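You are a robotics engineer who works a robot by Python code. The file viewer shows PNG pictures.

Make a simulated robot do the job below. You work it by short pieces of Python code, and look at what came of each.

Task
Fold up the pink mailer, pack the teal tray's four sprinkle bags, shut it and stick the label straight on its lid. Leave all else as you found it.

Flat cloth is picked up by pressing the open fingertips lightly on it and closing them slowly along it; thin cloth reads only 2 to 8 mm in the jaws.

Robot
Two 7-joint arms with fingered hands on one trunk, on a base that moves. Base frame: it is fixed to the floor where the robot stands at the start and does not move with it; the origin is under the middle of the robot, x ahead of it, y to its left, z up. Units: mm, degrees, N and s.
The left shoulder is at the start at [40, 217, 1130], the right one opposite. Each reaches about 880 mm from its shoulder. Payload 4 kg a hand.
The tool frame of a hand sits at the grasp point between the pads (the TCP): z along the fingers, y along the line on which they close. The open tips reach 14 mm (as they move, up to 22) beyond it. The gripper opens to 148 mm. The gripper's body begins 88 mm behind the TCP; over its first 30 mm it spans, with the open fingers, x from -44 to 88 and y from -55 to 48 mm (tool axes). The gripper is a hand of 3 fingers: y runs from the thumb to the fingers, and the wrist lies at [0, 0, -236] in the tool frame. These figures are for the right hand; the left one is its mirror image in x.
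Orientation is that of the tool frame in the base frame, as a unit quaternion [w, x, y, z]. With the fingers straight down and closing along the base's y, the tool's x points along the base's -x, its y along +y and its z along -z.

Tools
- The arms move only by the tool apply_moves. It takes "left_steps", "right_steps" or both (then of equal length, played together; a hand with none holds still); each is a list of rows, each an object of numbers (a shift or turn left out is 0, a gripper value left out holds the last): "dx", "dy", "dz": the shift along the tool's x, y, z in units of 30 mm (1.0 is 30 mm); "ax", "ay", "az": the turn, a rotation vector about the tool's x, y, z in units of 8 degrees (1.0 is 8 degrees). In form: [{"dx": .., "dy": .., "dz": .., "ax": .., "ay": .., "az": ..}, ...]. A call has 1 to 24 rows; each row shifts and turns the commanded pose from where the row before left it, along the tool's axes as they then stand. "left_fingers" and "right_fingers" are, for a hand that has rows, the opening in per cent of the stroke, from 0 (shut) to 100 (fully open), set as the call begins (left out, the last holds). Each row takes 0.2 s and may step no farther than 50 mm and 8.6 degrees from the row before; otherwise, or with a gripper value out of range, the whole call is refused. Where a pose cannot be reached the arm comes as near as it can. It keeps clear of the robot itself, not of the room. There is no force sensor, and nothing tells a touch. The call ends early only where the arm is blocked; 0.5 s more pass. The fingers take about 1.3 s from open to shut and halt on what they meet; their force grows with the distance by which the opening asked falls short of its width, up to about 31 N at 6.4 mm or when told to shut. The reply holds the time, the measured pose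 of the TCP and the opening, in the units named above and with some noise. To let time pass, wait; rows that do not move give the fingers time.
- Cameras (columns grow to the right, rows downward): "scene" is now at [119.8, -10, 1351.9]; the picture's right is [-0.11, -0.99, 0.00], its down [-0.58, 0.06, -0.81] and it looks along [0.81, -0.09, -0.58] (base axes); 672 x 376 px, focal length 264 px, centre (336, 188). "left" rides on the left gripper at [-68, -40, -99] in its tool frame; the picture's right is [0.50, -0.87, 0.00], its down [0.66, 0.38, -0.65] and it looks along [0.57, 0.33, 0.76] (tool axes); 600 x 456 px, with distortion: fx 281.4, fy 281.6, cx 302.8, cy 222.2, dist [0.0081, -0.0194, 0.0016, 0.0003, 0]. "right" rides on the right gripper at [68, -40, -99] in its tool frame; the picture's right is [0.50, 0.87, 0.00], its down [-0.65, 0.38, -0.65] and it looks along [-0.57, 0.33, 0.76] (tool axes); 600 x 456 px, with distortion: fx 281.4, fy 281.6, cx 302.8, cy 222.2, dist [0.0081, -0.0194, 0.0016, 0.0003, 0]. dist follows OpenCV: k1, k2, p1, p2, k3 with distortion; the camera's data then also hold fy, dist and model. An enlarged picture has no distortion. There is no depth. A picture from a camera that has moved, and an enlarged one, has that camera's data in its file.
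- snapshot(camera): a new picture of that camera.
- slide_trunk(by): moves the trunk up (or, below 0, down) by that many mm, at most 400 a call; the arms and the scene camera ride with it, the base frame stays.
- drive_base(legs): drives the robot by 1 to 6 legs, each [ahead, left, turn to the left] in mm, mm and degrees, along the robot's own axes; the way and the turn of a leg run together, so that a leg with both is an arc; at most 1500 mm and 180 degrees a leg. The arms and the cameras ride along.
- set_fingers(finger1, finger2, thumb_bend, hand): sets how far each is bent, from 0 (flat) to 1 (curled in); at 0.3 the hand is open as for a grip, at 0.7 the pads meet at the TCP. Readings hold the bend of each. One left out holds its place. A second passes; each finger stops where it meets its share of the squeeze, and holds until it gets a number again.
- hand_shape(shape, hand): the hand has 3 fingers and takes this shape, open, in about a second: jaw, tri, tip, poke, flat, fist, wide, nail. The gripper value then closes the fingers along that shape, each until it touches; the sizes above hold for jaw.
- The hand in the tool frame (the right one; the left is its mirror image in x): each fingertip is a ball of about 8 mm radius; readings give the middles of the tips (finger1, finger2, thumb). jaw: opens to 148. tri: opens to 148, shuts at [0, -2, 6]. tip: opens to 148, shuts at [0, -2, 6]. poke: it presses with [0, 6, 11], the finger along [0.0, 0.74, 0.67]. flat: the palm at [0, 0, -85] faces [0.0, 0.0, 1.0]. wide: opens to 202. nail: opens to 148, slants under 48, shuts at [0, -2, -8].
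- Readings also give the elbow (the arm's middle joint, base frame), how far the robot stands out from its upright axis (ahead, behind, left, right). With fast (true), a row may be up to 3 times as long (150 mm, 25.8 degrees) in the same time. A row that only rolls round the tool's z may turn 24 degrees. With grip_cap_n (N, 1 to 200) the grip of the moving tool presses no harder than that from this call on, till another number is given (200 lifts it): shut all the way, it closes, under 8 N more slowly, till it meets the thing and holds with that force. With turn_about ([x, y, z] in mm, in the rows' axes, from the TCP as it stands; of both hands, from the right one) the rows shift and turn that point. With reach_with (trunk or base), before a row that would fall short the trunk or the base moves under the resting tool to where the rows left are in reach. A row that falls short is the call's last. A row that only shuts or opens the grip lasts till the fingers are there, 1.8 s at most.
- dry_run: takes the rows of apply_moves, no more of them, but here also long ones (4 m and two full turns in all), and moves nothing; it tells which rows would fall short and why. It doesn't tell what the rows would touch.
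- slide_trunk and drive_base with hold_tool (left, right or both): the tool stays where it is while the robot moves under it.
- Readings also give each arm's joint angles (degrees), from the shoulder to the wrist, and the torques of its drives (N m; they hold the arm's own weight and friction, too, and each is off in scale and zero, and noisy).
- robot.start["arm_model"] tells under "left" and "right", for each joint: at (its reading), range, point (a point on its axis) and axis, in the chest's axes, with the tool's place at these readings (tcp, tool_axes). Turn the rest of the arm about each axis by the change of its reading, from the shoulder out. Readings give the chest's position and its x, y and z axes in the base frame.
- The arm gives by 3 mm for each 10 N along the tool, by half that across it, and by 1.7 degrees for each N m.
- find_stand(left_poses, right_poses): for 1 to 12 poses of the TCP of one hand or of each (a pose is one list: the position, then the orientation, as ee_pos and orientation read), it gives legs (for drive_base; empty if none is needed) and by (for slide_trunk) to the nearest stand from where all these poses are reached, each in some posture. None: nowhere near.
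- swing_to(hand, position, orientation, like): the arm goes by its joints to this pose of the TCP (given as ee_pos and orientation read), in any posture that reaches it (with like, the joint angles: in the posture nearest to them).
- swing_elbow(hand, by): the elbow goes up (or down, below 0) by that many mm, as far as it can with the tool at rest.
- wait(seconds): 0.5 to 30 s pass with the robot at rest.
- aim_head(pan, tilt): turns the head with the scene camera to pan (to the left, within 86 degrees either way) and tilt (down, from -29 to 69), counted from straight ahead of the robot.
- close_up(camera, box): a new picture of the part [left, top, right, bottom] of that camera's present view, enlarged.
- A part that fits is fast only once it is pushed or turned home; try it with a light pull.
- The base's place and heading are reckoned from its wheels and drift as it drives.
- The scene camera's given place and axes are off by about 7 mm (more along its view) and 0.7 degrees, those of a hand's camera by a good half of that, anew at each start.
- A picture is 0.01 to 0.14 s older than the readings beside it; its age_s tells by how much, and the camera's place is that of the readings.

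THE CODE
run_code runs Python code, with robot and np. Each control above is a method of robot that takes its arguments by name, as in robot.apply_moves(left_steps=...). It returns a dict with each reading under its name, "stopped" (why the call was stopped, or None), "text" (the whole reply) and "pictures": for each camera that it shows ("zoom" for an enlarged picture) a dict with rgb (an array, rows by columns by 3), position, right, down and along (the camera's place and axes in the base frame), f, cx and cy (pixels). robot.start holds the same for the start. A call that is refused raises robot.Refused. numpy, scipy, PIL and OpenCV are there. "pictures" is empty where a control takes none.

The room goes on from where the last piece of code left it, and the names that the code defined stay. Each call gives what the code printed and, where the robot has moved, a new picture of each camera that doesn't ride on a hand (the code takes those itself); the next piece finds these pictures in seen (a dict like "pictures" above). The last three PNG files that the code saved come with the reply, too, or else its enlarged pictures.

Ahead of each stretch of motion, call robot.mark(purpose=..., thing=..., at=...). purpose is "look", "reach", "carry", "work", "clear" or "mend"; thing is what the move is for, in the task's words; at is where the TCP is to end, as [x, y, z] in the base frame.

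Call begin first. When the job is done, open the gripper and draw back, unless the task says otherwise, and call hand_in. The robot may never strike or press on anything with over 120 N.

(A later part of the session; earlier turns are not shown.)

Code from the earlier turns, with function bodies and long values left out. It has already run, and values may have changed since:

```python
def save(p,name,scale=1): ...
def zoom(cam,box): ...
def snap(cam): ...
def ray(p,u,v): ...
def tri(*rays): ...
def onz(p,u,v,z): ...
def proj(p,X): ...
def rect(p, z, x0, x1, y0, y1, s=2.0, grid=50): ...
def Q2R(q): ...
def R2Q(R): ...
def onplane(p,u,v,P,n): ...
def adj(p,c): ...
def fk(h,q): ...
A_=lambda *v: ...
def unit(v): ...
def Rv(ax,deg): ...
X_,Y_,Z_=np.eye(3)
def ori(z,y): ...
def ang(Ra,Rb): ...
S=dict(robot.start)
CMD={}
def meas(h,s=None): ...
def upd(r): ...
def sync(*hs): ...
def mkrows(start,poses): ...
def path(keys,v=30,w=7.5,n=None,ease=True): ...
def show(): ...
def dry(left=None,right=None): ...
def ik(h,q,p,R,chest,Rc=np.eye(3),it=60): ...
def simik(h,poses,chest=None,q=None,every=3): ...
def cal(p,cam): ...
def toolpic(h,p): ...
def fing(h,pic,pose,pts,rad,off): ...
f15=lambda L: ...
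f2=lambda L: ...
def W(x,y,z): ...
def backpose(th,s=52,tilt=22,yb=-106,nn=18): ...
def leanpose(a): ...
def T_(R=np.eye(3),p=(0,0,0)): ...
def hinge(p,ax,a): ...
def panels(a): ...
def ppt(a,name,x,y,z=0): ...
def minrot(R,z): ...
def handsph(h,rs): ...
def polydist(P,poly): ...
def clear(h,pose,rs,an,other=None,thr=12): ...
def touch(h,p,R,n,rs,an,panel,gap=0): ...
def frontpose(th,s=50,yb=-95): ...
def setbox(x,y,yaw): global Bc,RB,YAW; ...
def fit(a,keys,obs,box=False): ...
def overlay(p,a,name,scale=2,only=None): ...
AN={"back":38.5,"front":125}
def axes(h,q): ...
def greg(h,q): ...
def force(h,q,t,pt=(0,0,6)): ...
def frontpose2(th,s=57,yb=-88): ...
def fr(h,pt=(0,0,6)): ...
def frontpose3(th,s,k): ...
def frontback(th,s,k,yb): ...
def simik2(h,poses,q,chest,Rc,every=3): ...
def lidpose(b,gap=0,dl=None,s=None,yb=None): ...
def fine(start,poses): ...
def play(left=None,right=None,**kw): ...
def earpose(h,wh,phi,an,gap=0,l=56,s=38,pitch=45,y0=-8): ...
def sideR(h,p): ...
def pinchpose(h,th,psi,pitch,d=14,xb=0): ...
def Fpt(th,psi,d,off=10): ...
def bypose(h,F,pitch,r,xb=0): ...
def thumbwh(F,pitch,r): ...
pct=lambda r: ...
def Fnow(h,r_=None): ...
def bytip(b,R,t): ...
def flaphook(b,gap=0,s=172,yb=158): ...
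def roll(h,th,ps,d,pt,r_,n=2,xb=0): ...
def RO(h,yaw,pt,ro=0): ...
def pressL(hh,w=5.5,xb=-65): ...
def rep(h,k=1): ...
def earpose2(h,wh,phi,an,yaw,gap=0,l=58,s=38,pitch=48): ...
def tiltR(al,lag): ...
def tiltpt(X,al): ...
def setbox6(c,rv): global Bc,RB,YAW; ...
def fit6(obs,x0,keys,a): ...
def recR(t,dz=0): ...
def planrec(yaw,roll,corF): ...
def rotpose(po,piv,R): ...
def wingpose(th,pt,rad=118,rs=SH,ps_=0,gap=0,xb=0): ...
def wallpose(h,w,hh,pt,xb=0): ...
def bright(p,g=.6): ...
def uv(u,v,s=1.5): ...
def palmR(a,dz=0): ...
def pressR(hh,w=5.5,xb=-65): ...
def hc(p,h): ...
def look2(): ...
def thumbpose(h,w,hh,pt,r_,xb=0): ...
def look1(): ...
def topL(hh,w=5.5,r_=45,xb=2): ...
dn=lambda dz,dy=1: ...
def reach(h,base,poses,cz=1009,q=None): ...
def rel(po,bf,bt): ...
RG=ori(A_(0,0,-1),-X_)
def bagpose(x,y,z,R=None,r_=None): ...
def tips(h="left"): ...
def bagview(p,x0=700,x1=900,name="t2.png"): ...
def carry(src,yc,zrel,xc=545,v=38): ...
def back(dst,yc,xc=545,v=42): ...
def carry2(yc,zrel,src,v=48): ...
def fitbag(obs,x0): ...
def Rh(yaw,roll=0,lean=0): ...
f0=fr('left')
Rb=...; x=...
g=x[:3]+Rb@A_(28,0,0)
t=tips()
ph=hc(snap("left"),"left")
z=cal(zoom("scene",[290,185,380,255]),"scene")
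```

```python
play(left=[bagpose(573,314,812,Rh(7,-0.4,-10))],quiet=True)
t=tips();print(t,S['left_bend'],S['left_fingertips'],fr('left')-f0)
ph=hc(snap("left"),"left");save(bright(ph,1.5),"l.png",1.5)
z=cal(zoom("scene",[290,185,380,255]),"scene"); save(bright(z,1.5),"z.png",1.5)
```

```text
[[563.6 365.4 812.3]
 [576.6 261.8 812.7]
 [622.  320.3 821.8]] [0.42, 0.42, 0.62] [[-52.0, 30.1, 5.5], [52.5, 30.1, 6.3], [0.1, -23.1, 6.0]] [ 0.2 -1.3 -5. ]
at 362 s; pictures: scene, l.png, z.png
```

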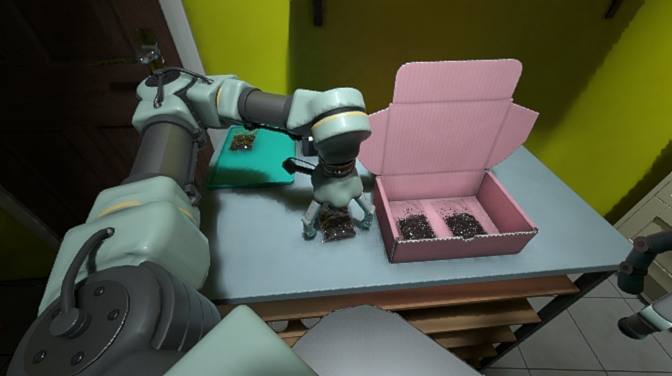

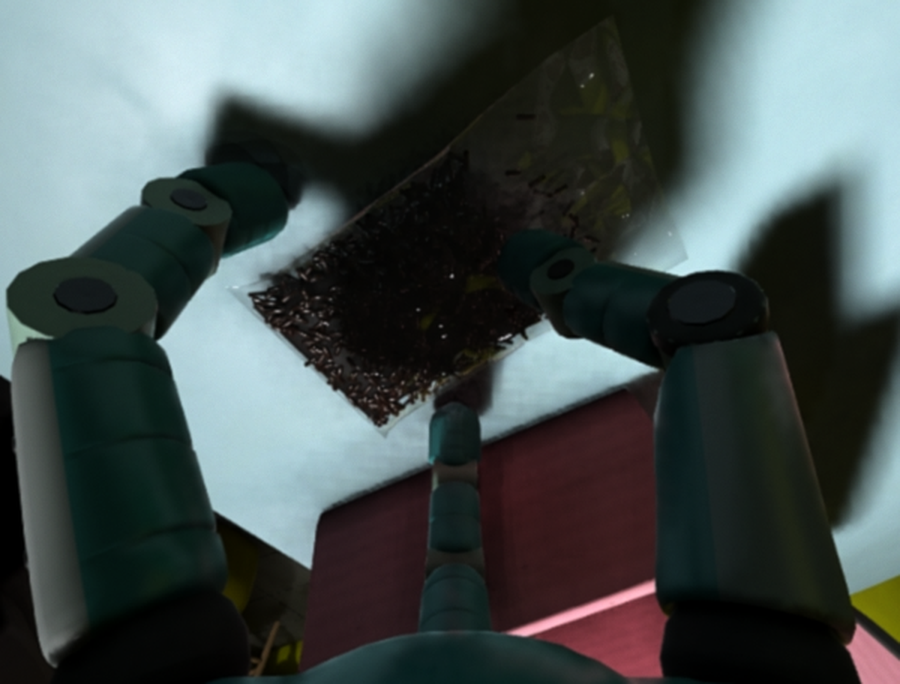

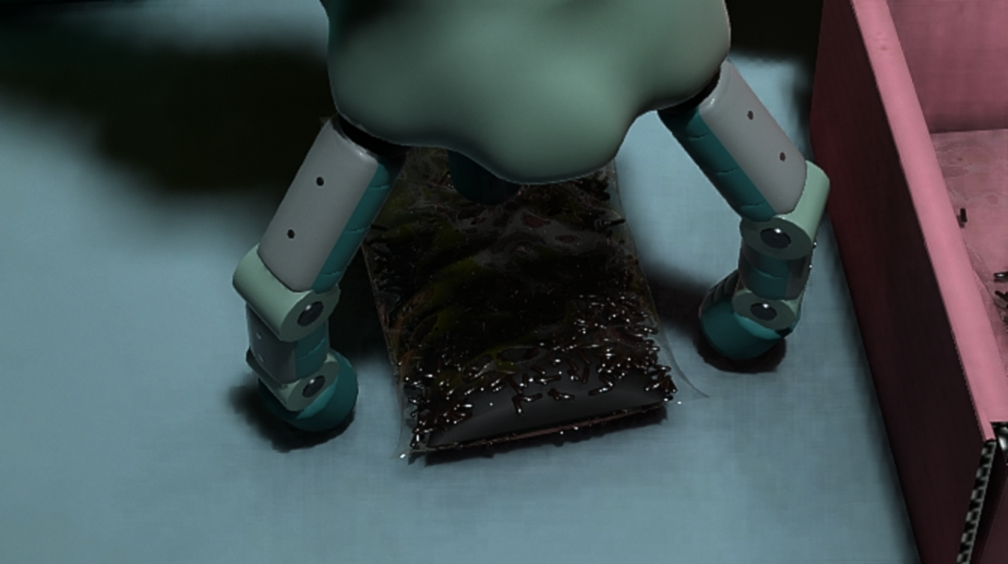

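```python
x,Rb=fitbag([(z,"nl",*uv(392,462)),(z,"nr",*uv(711,397)),(ph,"nl",*uv(227,287)),(ph,"nr",*uv(384,438)),(ph,"fl",*uv(611,14)),(ph,"fr",*uv(688,260))],[540,315,810,8,4,-6])
for s_ in (20,28,40): print(s_,x[:3]+Rb@A_(s_,37.6,0),x[:3]+Rb@A_(s_,-37.6,0))
```

```text
[545.3 311.6 811.3   7.7   2.2  -5.2] rms 0.98 {'nl': array([540., 349., 808.]), 'nr': array([550., 275., 815.]), 'fl': array([666., 366., 803.]), 'fr': array([677., 291., 810.])}
tips in bag frame [[ 25.2  50.5   6.5]
 [ 24.3 -53.6  -2.7]
 [ 76.7  -2.9  13.2]]
20 [560.  351.4 807.2] [570.2 277.2 814. ]
28 [567.9 352.5 806.9] [578.2 278.3 813.7]
40 [579.8 354.1 806.4] [590.  279.9 813.3]
at 362 s; pictures: none, as the robot has not moved
```

```python
play(left=path([CMD["left"],bagpose(573,311,809,Rh(7,0,-13.5))],n=2,ease=False),quiet=True)
t=tips();print(t,S['left_bend'],fr('left')-f0)
ph=hc(snap("left"),"left");save(bright(ph,1.5),"l.png",1.5)
z=cal(zoom("scene",[290,185,380,255]),"scene"); save(bright(z,1.5),"z.png",1.5)
```

```text
[[563.  363.6 809.7]
 [575.  259.9 809.5]
 [620.5 317.2 822.9]] [0.42, 0.42, 0.61] [ 1.3 -1.5 -5.6]
at 363 s; pictures: scene, l.png, z.png
```

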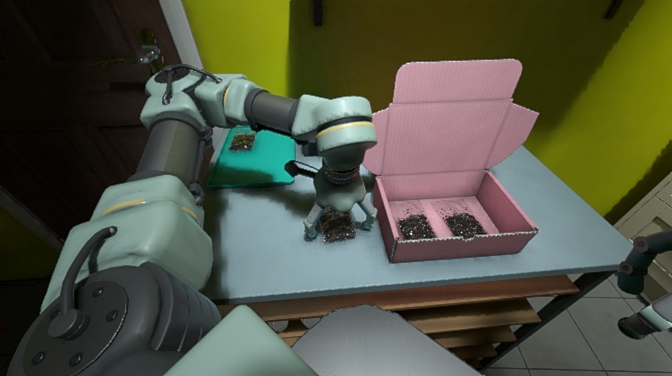

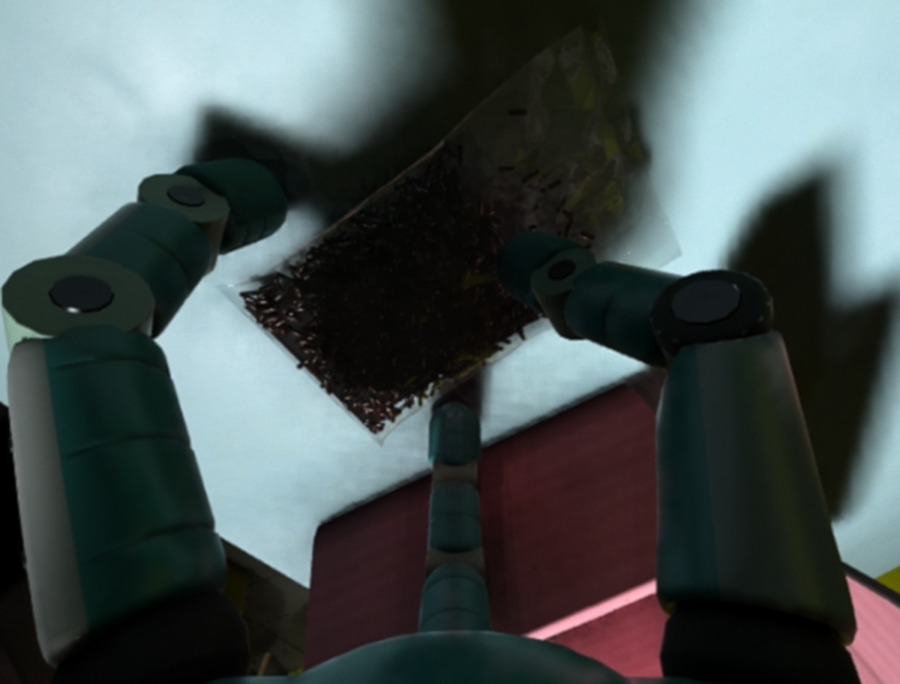

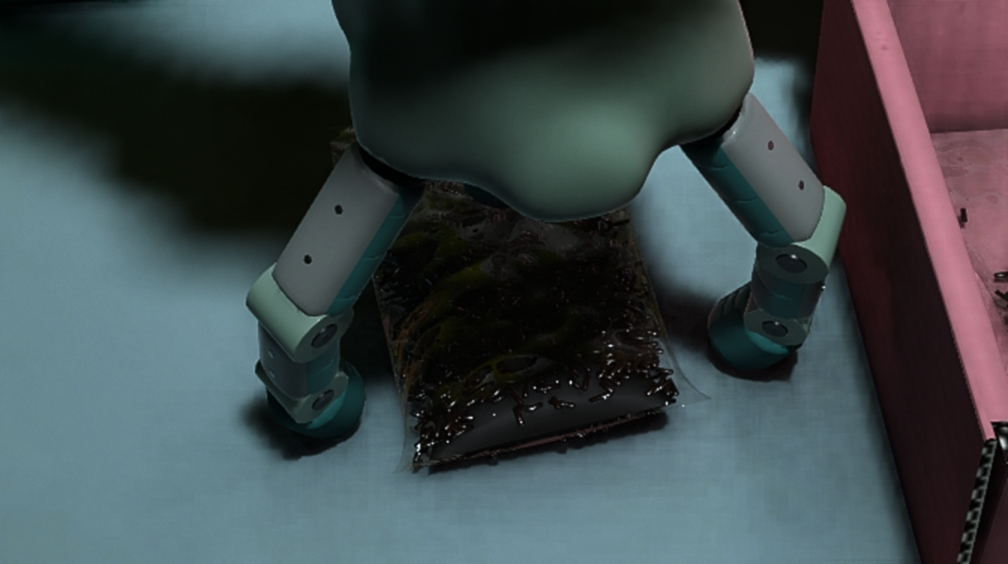

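```python
play(left=[bagpose(573,311,810.5,Rh(2.5,0,-13.5)),bagpose(573,311,809.6,Rh(2.5,0,-11.3))],quiet=True)
t=tips();print(t,S['left_bend'],fr('left')-f0)
ph=hc(snap("left"),"left");save(bright(ph,1.5),"l.png",1.5)
z=cal(zoom("scene",[290,185,380,255]),"scene"); save(bright(z,1.5),"z.png",1.5)
```

```text
[[572.  363.7 812.6]
 [572.3 257.8 810.2]
 [621.2 312.8 820.6]] [0.43, 0.42, 0.62] [ 0.2 -0.9 -5.8]
at 364 s; pictures: scene, l.png, z.png
```

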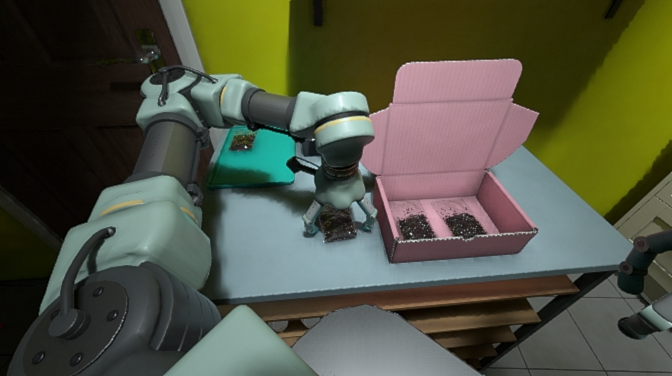

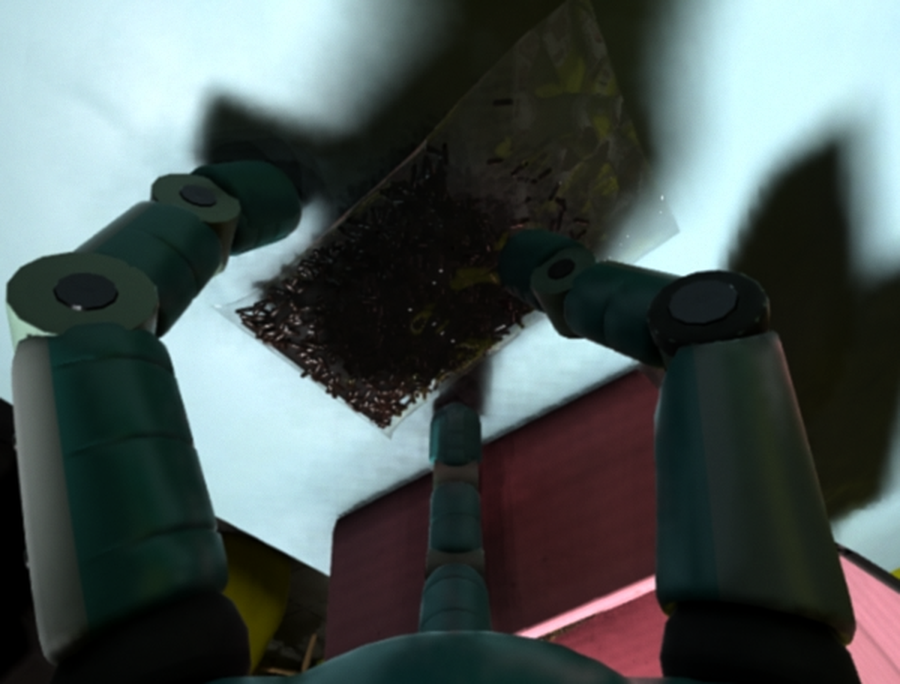

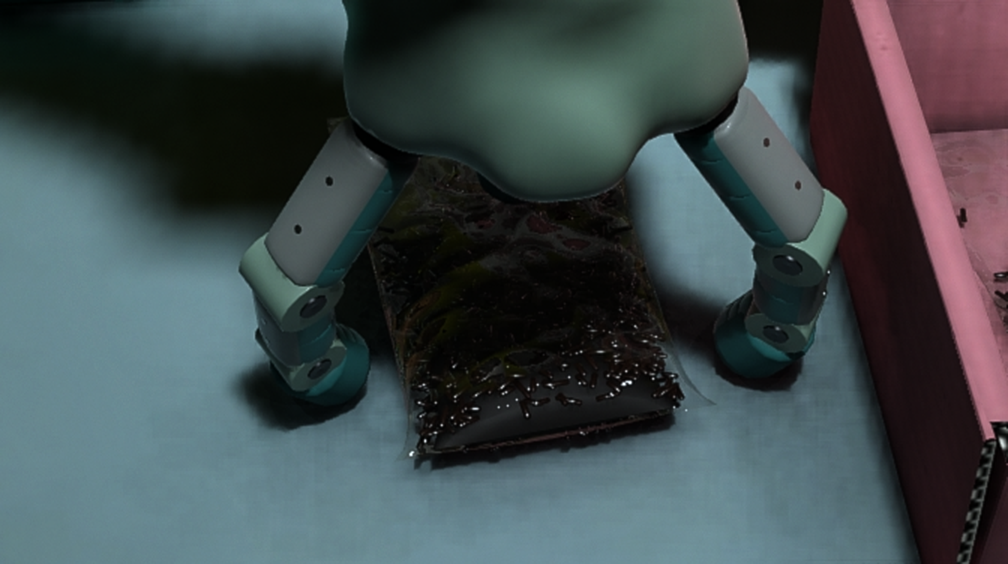

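```python
x,Rb=fitbag([(z,"nl",*uv(398,459)),(z,"nr",*uv(717,404)),(ph,"nl",*uv(213,305)),(ph,"nr",*uv(388,438)),(ph,"fr",*uv(679,230))],[540,315,810,8,4,-6])
for s_ in (28,): print(s_,x[:3]+Rb@A_(s_,37.6,0),x[:3]+Rb@A_(s_,-37.6,0))
print(S['left_fingertips'])
zz=zoom("left",[90,70,260,220]);save(bright(zz,2.0),"l.png",1.3)
zz=zoom("scene",[305,215,335,240]);save(bright(zz,2.0),"z.png",1.3)
```

```text
[543.4 309.7 813.4   7.1   3.1  -2. ] rms 0.72 {'nl': array([539., 347., 812.]), 'nr': array([548., 273., 815.]), 'fl': array([665., 363., 805.]), 'fr': array([674., 288., 808.])}
tips in bag frame [[ 35.   50.    2.9]
 [ 22.4 -55.   -3.9]
 [ 77.   -6.9  11.3]]
28 [566.4 350.4 810.5] [575.9 275.9 813.2]
[[-52.9, 24.7, 4.4], [52.9, 29.5, 6.3], [0.1, -22.8, 6.2]]
at 364 s; pictures: l.png, z.png
```

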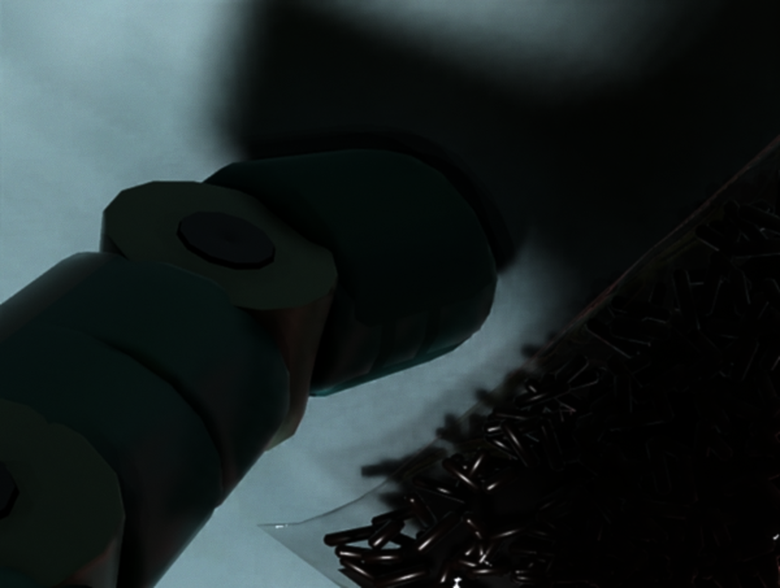

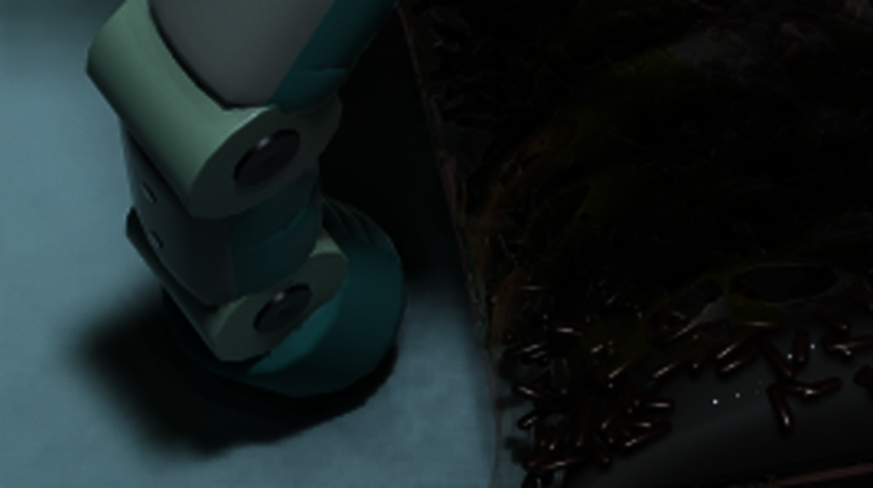

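```python
play(left=[bagpose(573,311,809.3,Rh(2.5,-2,-12))],quiet=True)
t=tips();print(t,S['left_bend'],S['left_fingertips'],fr('left')-f0)
r=upd(robot.set_fingers(finger1=0.52,finger2=0.54,hand="left"))
t=tips();print(t,np.linalg.norm(t[0]-t[1]),S['left_bend'],S['left_fingertips'],fr('left')-f0)
ph=hc(snap("left"),"left");save(bright(ph,1.5),"l.png",1.5)
z=cal(zoom("scene",[290,185,380,255]),"scene"); save(bright(z,1.5),"z.png",1.5)
```

```text
[[568.6 362.4 809.2]
 [572.9 257.9 811.6]
 [622.  313.1 823. ]] [0.42, 0.42, 0.61] [[-51.7, 29.2, 5.7], [52.9, 29.5, 6.3], [0.2, -23.5, 4.2]] [ 0.8 -0.5 -5.5]
[[574.3 355.9 811.5]
 [578.5 271.  814.8]
 [621.9 314.6 823.3]] 85.10434771502571 [0.48, 0.49, 0.63] [[-43.9, 23.6, 7.1], [41.2, 23.1, 6.4], [-0.1, -23.3, 6.5]] [ 2.1 -1.1 -9.3]
at 366 s; pictures: scene, l.png, z.png
```

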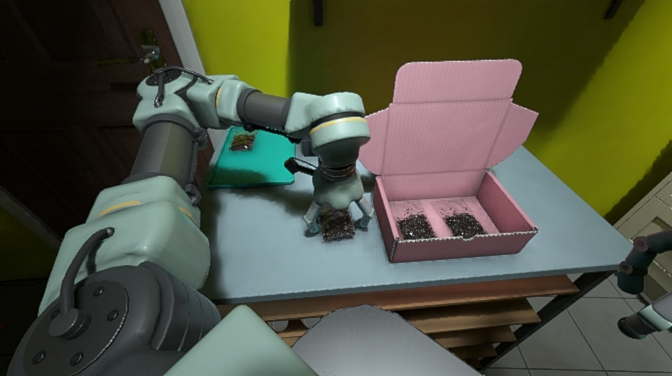

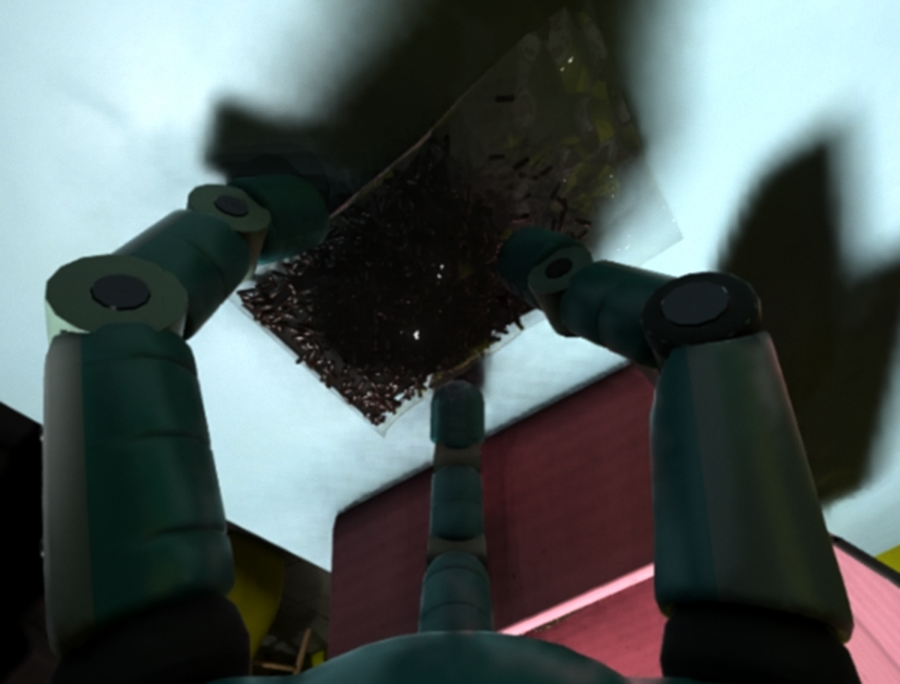

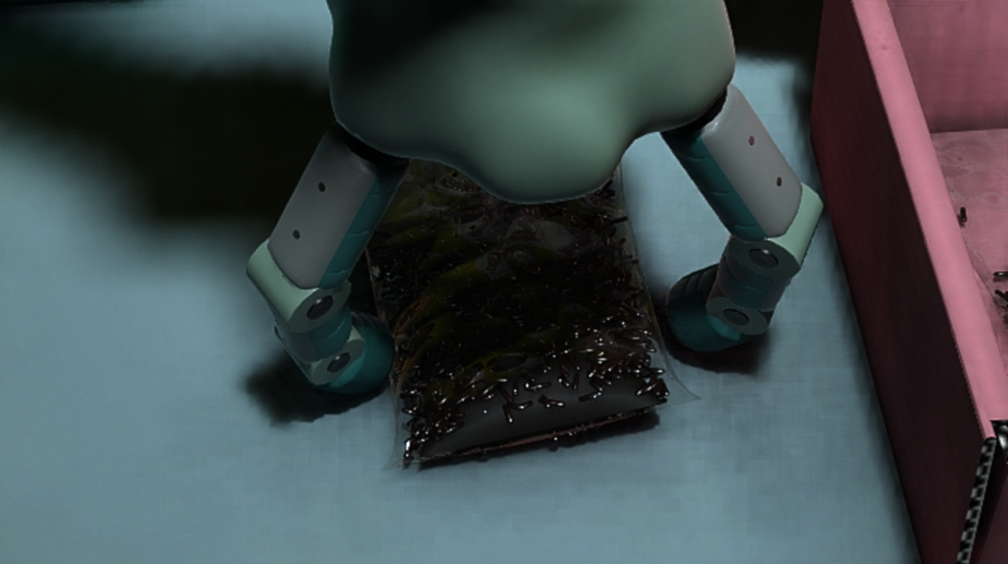

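```python
RJ=np.array([[-1.,0,0],[0,1,0],[0,0,-1]])
def Rj(yaw=0,roll=0,lean=0): return Rv(Z_,yaw)@Rv(X_,roll)@Rv(Y_,lean)@RJ
def jpose(x,y,z,R,rf=30):   # midpoint of the two fingertips
    return A_(x,y,z)-R@A_(0,rf/2,7),R
def bagpt(s,yb,o=(544,313),yaw=7.5): return A_(o[0],o[1],0)+Rv(Z_,yaw)@A_(s,yb,0)
b=bagpt(56,46);print(b)
k=[CMD["left"],bagpose(573,318,832,Rh(0,0,-8)),jpose(b[0]-4,b[1]+4,845,Rj(50)),jpose(b[0],b[1],838,Rj(7.5))]
pl=path(k,v=30,w=8);print(len(pl));_=dry(pl,None)
for po in pl[::2]+[pl[-1]]: print(np.round(po[0]),clear("left",po,(65,65,65),AN,thr=25))
k2=[pl[-1],jpose(b[0],b[1],810,Rj(7.5)),jpose(560,350,930,Rj(0,0,-10)),jpose(556,125,930,Rj(0,0,-10)),jpose(560,125,848,Rj(0,0,-10)),jpose(560,80,848,Rj(0,0,-10))]
_=dry(pl[::3]+k2[1:],None)
for po in k2[1:]: print(np.round(po[0]),clear("left",po,(30,30,25),AN,thr=25))
print(S['left_joint angles'],S["left joints allow a turn about the tool's z of"])
k3=[jpose(930,606,814,Rj(0)),jpose(900,580,880,Rj(0))]
_=dry(pl[::3]+k3,None)
```

```text
[593.5 365.9   0. ]
13
every row is in reach
left fingertips at the last pose, as now bent (base frame): [[637.0, 381.0, 838.0], [553.0, 370.0, 839.0], [600.0, 330.0, 838.0]]
[598. 316. 837.] feL:25(f2d) oL:23(f2d) table:15(f1T)
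[600. 334. 848.] 
[601. 353. 851.] 
[601. 360. 852.] 
[600. 360. 851.] 
[598. 357. 848.] 
[595. 351. 845.] dL:23(cam)
[595. 351. 845.] dL:23(cam)
every row is in reach
left fingertips at the last pose, as now bent (base frame): [[604.0, 90.0, 856.0], [520.0, 90.0, 843.0], [561.0, 44.0, 849.0]]
[595. 351. 817.] table:1(f1T)
[559. 335. 937.] 
[555. 110. 937.] 
[559. 110. 855.] front:13(f2K)
[559.  65. 855.] front:12(f2K) iR:20(thK)
[99.5, 59.4, -90.4, 138.3, -133.1, 119.8, 82.6] [270.0, -120.0]
every row is in reach
left fingertips at the last pose, as now bent (base frame): [[946.0, 589.0, 880.0], [861.0, 589.0, 881.0], [901.0, 543.0, 880.0]]
at 366 s; pictures: scene
```

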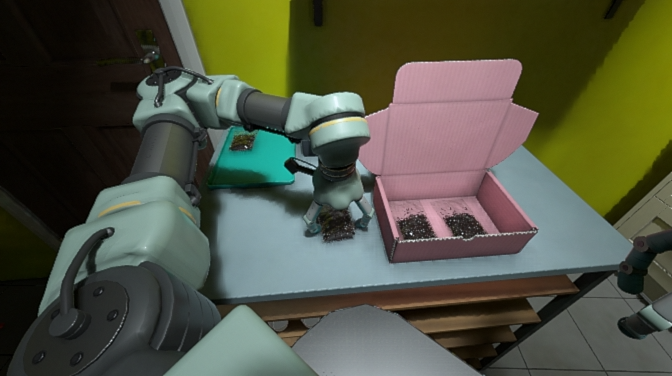

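```python
robot.mark(purpose="mend",thing="third sprinkle bag, grip its faces",at=[595,351,817])
play(left=[CMD["left"]]+pl,lf=pct(64),quiet=True)
r=upd(robot.set_fingers(finger1=0.58,finger2=0.58,thumb_bend=0.30,hand="left"))
t=tips();print(t,S['left_bend'],S['left_fingertips'],S['left_joint angles']);f0=fr('left');print(f0)
ph=hc(snap("left"),"left");save(bright(ph,1.5),"l.png",1.5)
z=cal(zoom("scene",[285,180,385,255]),"scene"); save(bright(z,1.5),"z.png",1.5)
```

```text
[[622.  372.3 839.5]
 [566.7 365.2 839.1]
 [606.6 276.6 838. ]] [0.57, 0.57, 0.33] [[-27.7, 15.9, 5.8], [28.0, 16.1, 6.3], [0.0, -77.0, 7.1]] [109.2, 68.0, -96.9, 132.3, -115.1, 114.2, -13.7]
[ 0.8  0.3 -1. ]
at 375 s; pictures: scene, l.png, z.png
```

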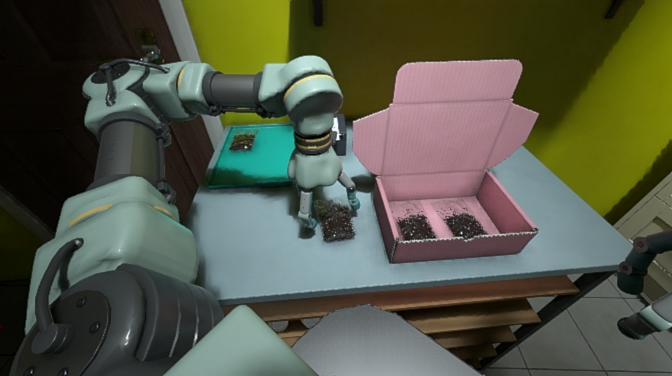

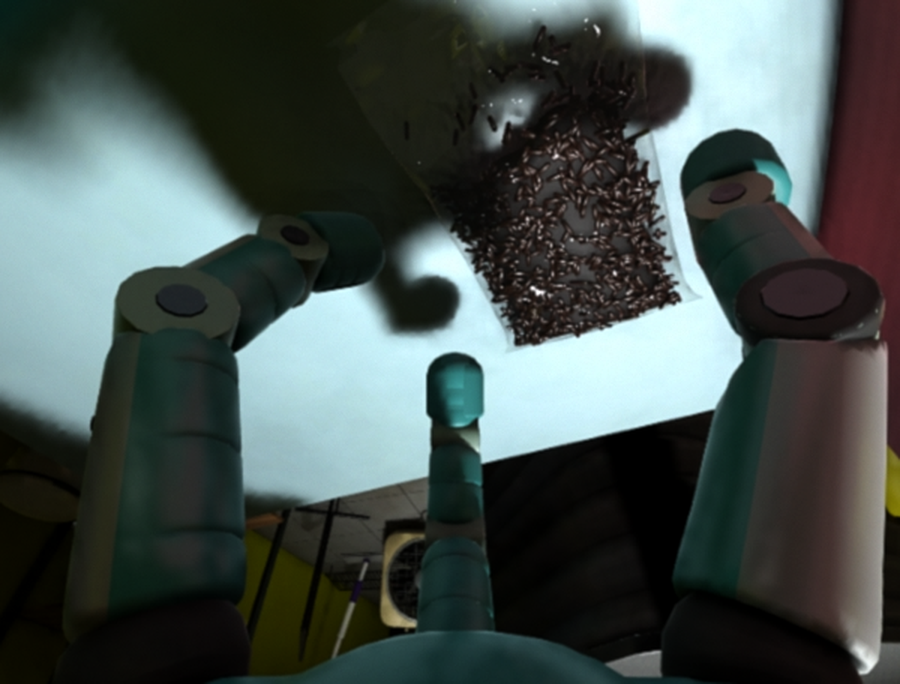

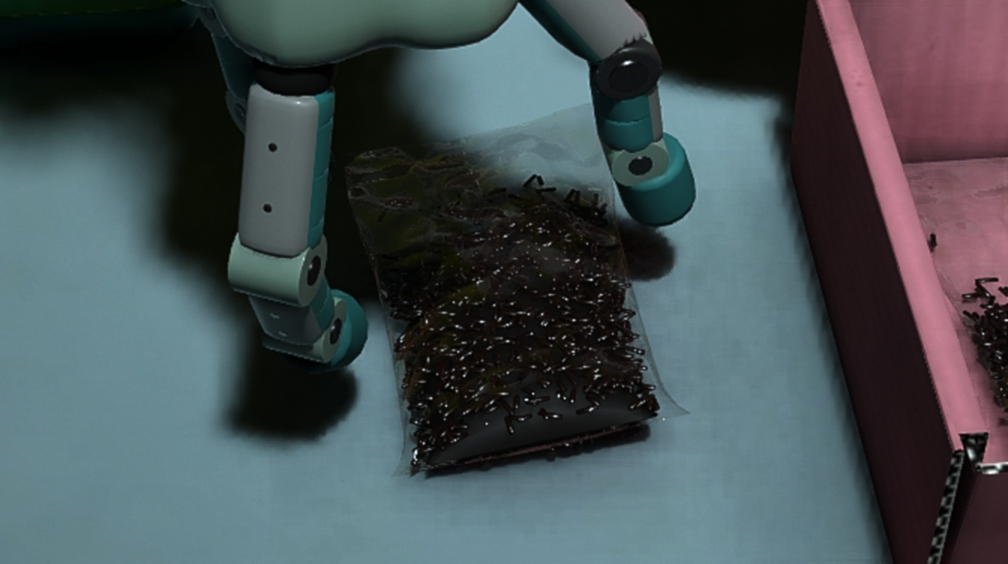

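```python
x,Rb=fitbag([(z,"nl",*uv(394,476)),(z,"nr",*uv(690,413)),(z,"fl",*uv(346,168)),(z,"fr",*uv(592,103)),(ph,"nl",*uv(507,352)),(ph,"nr",*uv(702,297)),(ph,"fl",*uv(337,65))],[540,315,810,8,4,-6])
b=bagpt(56,45,x[:2],x[3]);yaw=x[3];print(b)
play(left=path([CMD["left"],jpose(b[0]-1,b[1]-1.5,810,Rj(yaw,-0.7))],v=12),quiet=True)
t=tips();print(t,S['left_bend'],np.round((t-x[:3])@Rb,1),fr('left')-f0)
z=cal(zoom("scene",[285,180,385,255]),"scene"); save(bright(z,1.5),"z.png",1.5)
```

```text
[542.9 311.2 812.2   6.1   5.   -7.8] rms 1.31 {'nl': array([539., 348., 807.]), 'nr': array([547., 274., 817.]), 'fl': array([665., 362., 796.]), 'fr': array([674., 287., 806.])}
tips in bag frame [[ 82.3  47.1  41.4]
 [ 26.9  46.7  36. ]
 [ 57.1 -45.   25.1]]
[593.9 361.9   0. ]
[[621.5 367.  811.5]
 [566.1 361.4 811.3]
 [604.6 262.6 813.9]] [0.57, 0.57, 0.31] [[ 83.7  45.8  13. ]
 [ 28.3  46.8   8. ]
 [ 55.9 -55.3  -0.9]] [ 0.2  0.1 -0.8]
at 377 s; pictures: scene, z.png
```

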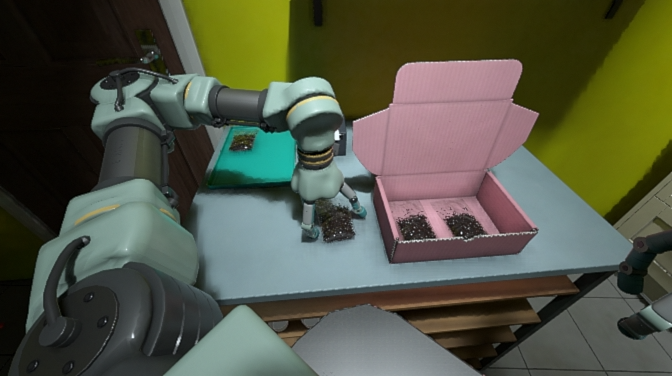

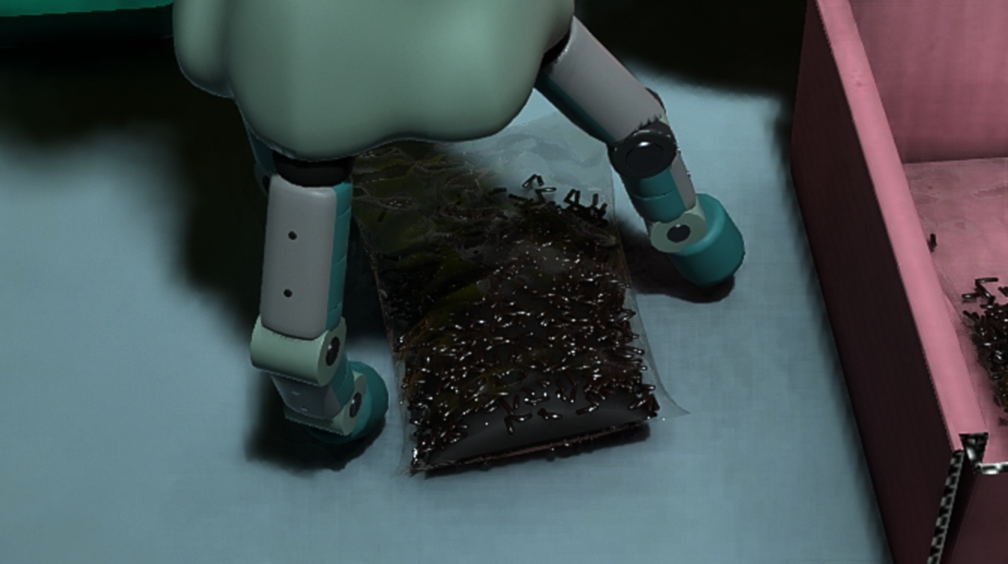

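```python
play(left=[jpose(b[0]-1,b[1]-1.5,808.3,Rj(yaw,-0.4))],quiet=True)
print(tips(),fr('left')-f0)
r=upd(robot.set_fingers(thumb_bend=0.60,hand="left"))
t=tips();print(t,S['left_bend'],S['left_fingertips'],fr('left')-f0)
ph=hc(snap("left"),"left");save(bright(ph,1.5),"l.png",1.5)
z=cal(zoom("scene",[285,180,385,255]),"scene"); save(bright(z,1.5),"z.png",1.5)
```

```text
[[621.  365.5 809.7]
 [565.6 359.9 809.5]
 [604.1 261.1 812.1]] [ 0.5 -0.5 -1.8]
[[619.7 372.8 810.1]
 [564.8 365.2 811. ]
 [600.9 282.5 807.2]] [0.55, 0.55, 0.53] [[-28.0, 23.5, 6.7], [27.4, 21.7, 6.2], [0.2, -64.2, 11.3]] [-0.8  1.6 -3.8]
at 378 s; pictures: scene, l.png, z.png
```

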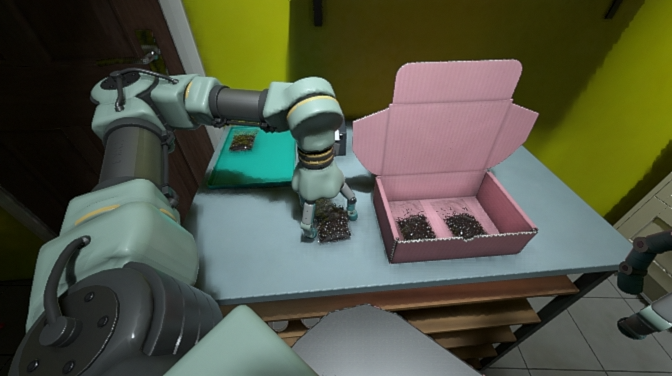

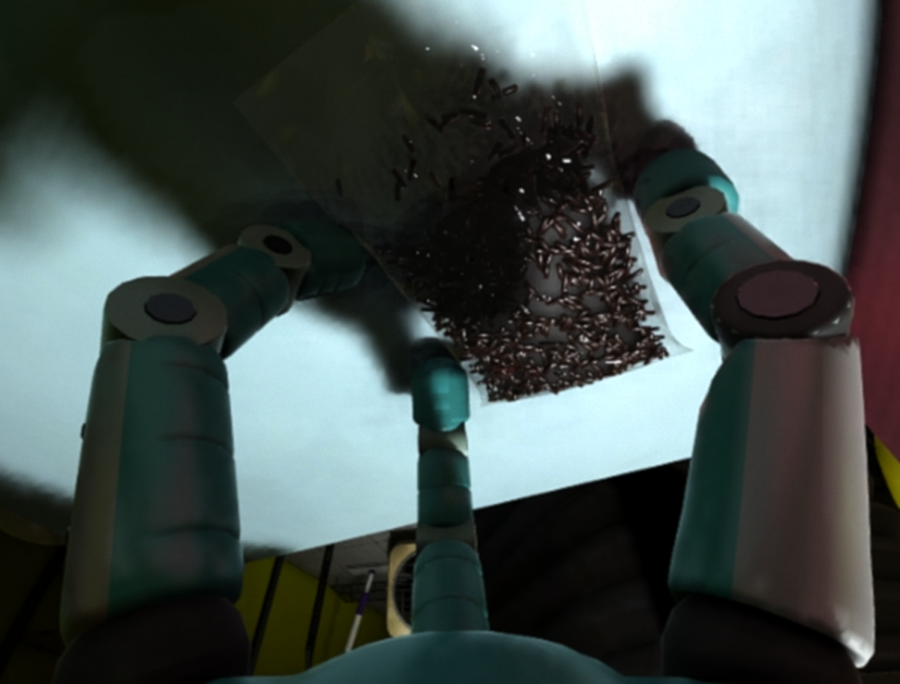

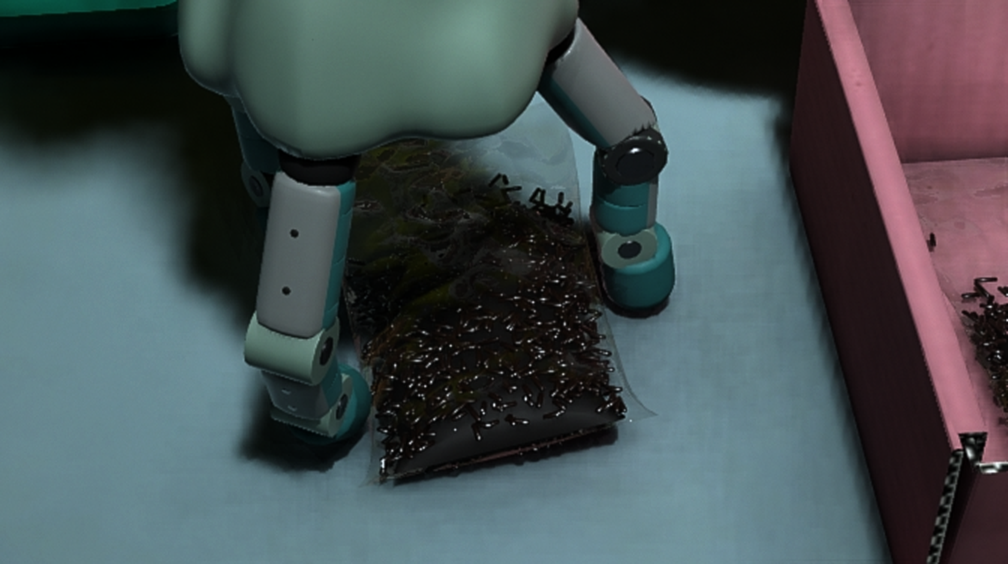

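```python
x,Rb=fitbag([(z,"nl",*uv(361,487)),(z,"nr",*uv(659,414)),(ph,"nl",*uv(481,405)),(ph,"nr",*uv(692,351)),(ph,"fl",*uv(234,102))],[540,315,810,8,4,-6])
zz=zoom("left",[130,100,330,300]);save(bright(zz,3.0),"l.png",1.3)
zz=zoom("scene",[305,215,335,248]);save(bright(zz,2.0),"z.png",1.3)
zz=zoom("scene",[332,195,362,228]);save(bright(zz,2.0),"z2.png",1.3)
```

```text
[543.4 319.6 811.3   6.1   1.3  -7.9] rms 1.18 {'nl': array([539., 356., 806.]), 'nr': array([547., 283., 817.]), 'fl': array([666., 370., 803.]), 'fr': array([674., 296., 814.])}
tips in bag frame [[ 81.6  44.3   6.8]
 [ 26.2  42.6   6.2]
 [ 53.4 -42.1  -8.8]]
at 378 s; pictures: l.png, z.png, z2.png
```

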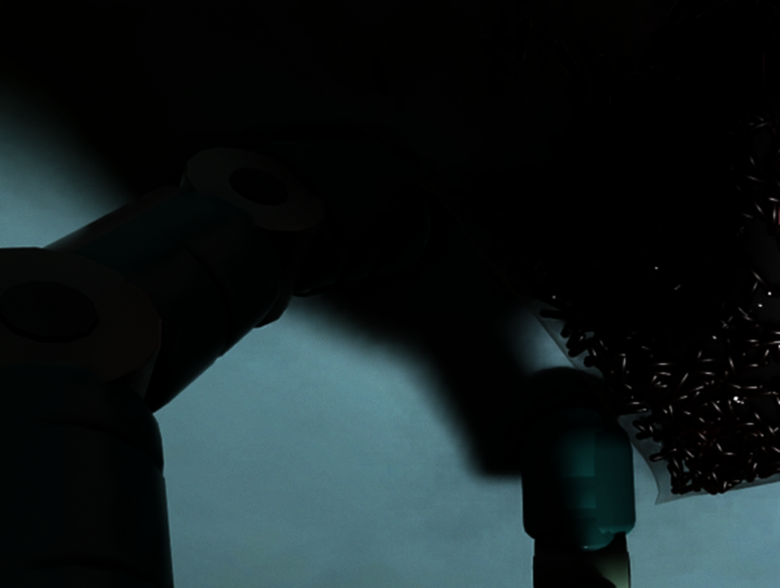

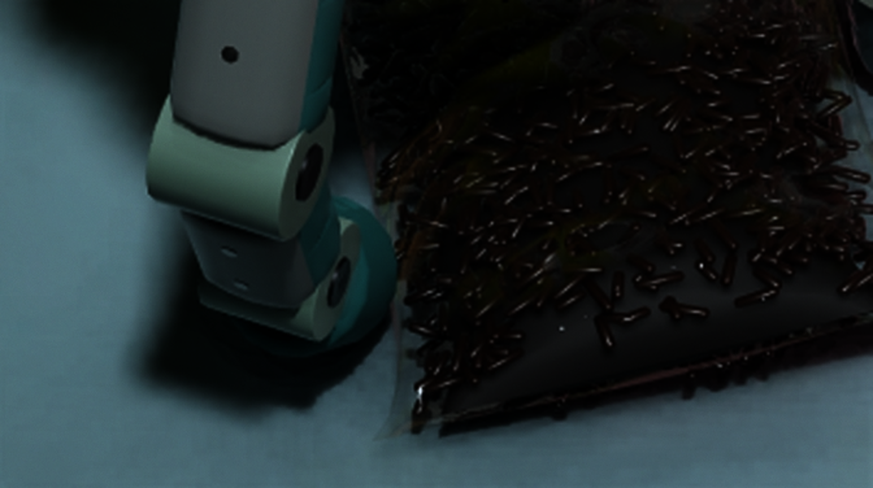

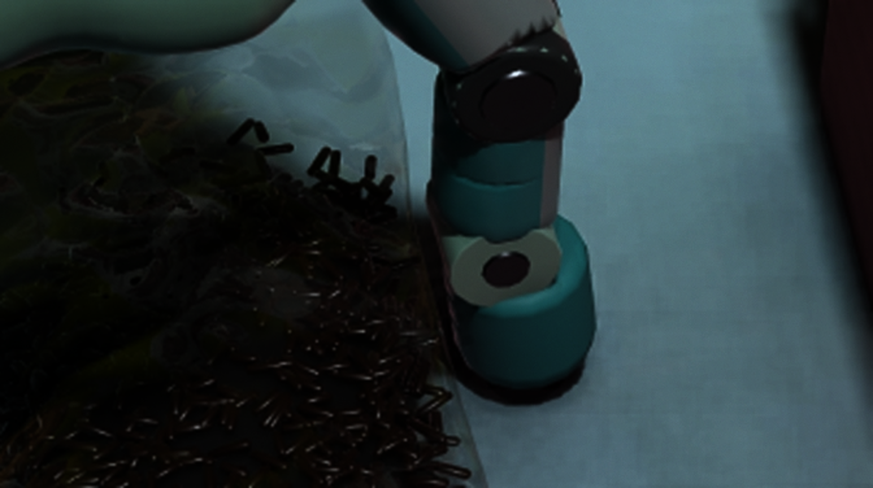

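```python
rL,rR=72,33
TL=A_(-.866*rL,.5*rL,6.5);TR=A_(.866*rR,.5*rR,6.5);SK=np.degrees(np.arctan2(TL[1]-TR[1],TR[0]-TL[0]));print(SK,np.linalg.norm(TL-TR))
def Ra(yaw=0,roll=0,lean=0): return Rv(Z_,yaw)@Rv(X_,roll)@Rv(Y_,lean)@Rv(Z_,-SK)@RG
def apose(x,y,z,R): return A_(x,y,z)-R@(TL+TR)/2,R
g=bagpt(42,1,x[:2],x[3]);yaw=x[3];print(g)
k=[CMD["left"],jpose(b[0]-1,b[1]-1.5,832,Rj(yaw+8)),apose(g[0],g[1]+6,843,Ra(yaw-30)),apose(g[0],g[1],838,Ra(yaw))]
pl=path(k,v=30,w=8);print(len(pl));_=dry(pl,None)
for po in pl[::2]+[pl[-1]]: print(np.round(po[0]),clear("left",po,(74,74,74),AN,thr=25))
print(clear("left",apose(g[0],g[1],808.5,Ra(yaw)),(80,33,5),AN,thr=25))
```

```text
12.10379345168014 92.99739189891294
[585. 325.   0.]
11
every row is in reach
left fingertips at the last pose, as now bent (base frame): [[591.0, 337.0, 838.0], [586.0, 282.0, 839.0], [674.0, 300.0, 834.0]]
[596. 346. 830.] dL:23(cam) table:14(f1T)
[596. 337. 845.] 
[596. 313. 849.] beL:24(thd) dL:10(thK) oL:22(thd)
[597. 302. 849.] dL:4(thK)
[602. 303. 848.] feL:20(f2d) dL:12(thp) oL:19(f2d)
[609. 305. 844.] feL:13(f2d) beL:15(f2T) dL:16(palm) oL:11(f2d) iL:19(f2d)
[609. 305. 844.] feL:13(f2d) beL:15(f2T) dL:16(palm) oL:11(f2d) iL:19(f2d)
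dL:16(palm) oL:24(f2K) table:-1(f2T)
at 378 s; pictures: scene
```

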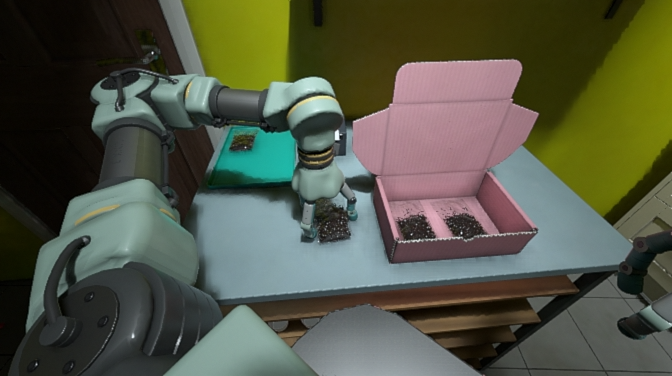

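```python
k=[CMD["left"],jpose(b[0]-3,b[1]+2,834,Rj(yaw+8)),apose(g[0]-10,g[1]+30,843,Ra(yaw-30)),apose(g[0]-4,g[1]+8,840,Ra(yaw-8)),apose(g[0],g[1]-1,838,Ra(yaw))]
pl=path(k,v=30,w=8);print(len(pl))
print([clear("left",po,(72,72,72),AN,thr=12) for po in pl])
play(left=[CMD["left"]]+pl,lf=pct(72),quiet=True)
r=upd(robot.set_fingers(finger1=0.31,finger2=0.555,thumb_bend=0.78,hand="left"))
t=tips();print(t,S['left_bend'],S['left_fingertips']);f0=fr('left');print(f0)
ph=hc(snap("left"),"left");save(bright(ph,1.5),"l.png",1.5)
z=cal(zoom("scene",[285,180,385,255]),"scene"); save(bright(z,1.5),"z.png",1.5)
```

```text
11
['', '', '', '', '', '', '', '', '', '', 'oL:11(f2d)']
[[577.5 377.7 838. ]
 [588.2 276.7 839. ]
 [617.1 304.4 841.5]] [0.31, 0.55, 0.68] [[-69.0, 40.1, 6.2], [30.3, 18.8, 5.2], [-0.3, -7.0, 2.7]]
[ 0.3  1.  -1. ]
at 384 s; pictures: scene, l.png, z.png
```

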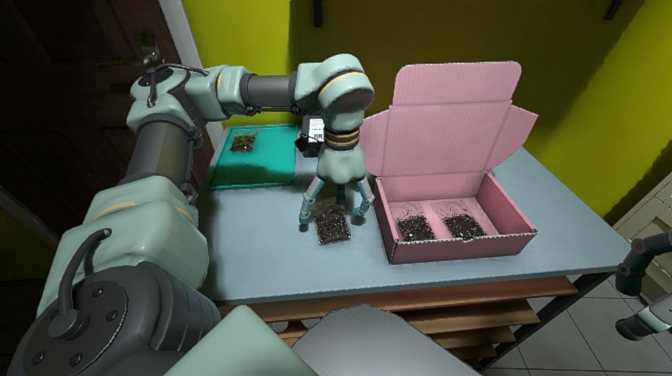

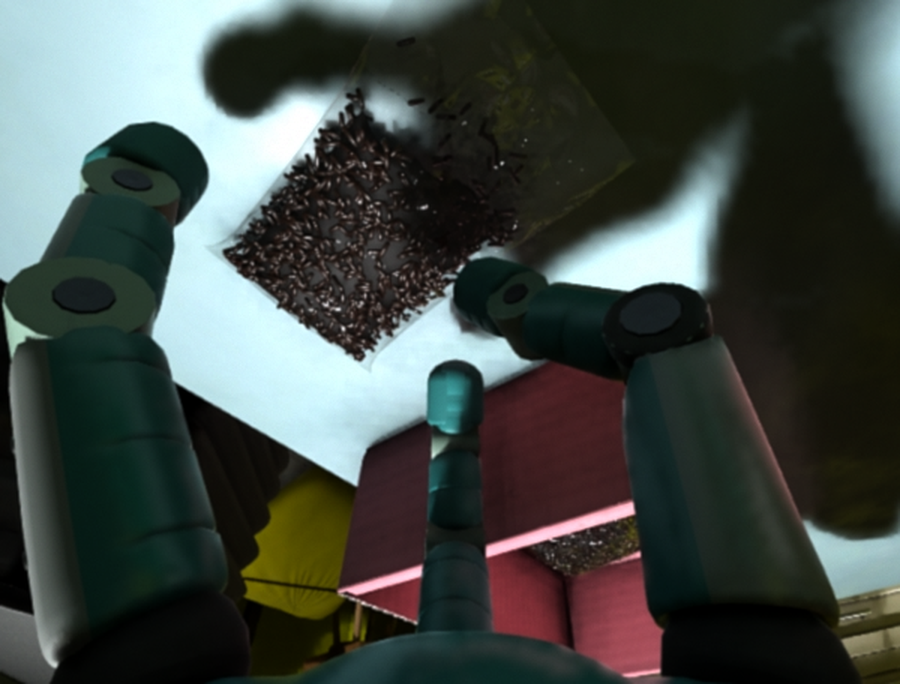

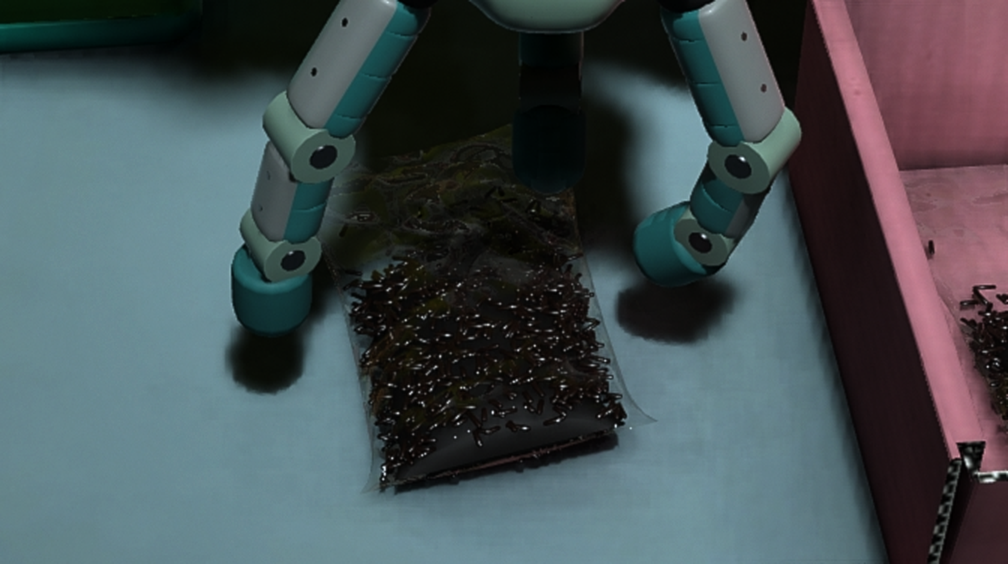

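```python
x,Rb=fitbag([(z,"nl",*uv(360,493)),(z,"nr",*uv(657,421)),(ph,"nl",*uv(205,247)),(ph,"nr",*uv(370,372)),(ph,"fr",*uv(633,162))],[540,315,810,8,4,-6])
g=bagpt(42,-1,x[:2],x[3]);yaw=x[3];print(g)
play(left=path([CMD["left"],apose(g[0],g[1]-1.5,816,Ra(yaw))],v=6,ease=False),quiet=True)
t=tips();print(t,S['left_bend'],S['left_fingertips'],np.round((t-x[:3])@Rb,1),fr('left')-f0)
ph=hc(snap("left"),"left");save(bright(ph,1.5),"l.png",1.5)
z=cal(zoom("scene",[285,180,385,255]),"scene"); save(bright(z,1.5),"z.png",1.5)
```

```text
[544.3 321.3 810.7   7.7   0.6  -6.5] rms 1.0 {'nl': array([539., 358., 806.]), 'nr': array([549., 284., 815.]), 'fl': array([666., 376., 805.]), 'fr': array([676., 301., 814.])}
tips in bag frame [[ 40.2  48.   33.4]
 [ 37.2 -53.   22.8]
 [ 69.5 -29.9  28.3]]
[586.1 325.9   0. ]
[[577.9 377.8 816.3]
 [591.1 277.1 817. ]
 [605.9 305.1 825.3]] [0.31, 0.55, 0.79] [[-69.0, 40.1, 6.2], [30.3, 18.8, 5.2], [1.2, 6.3, -3.1]] [[ 40.8  50.5  11.8]
 [ 40.4 -50.4   1. ]
 [ 58.7 -25.8  12.4]] [ 0.4 -0.2 -1.3]
at 386 s; pictures: scene, l.png, z.png
```

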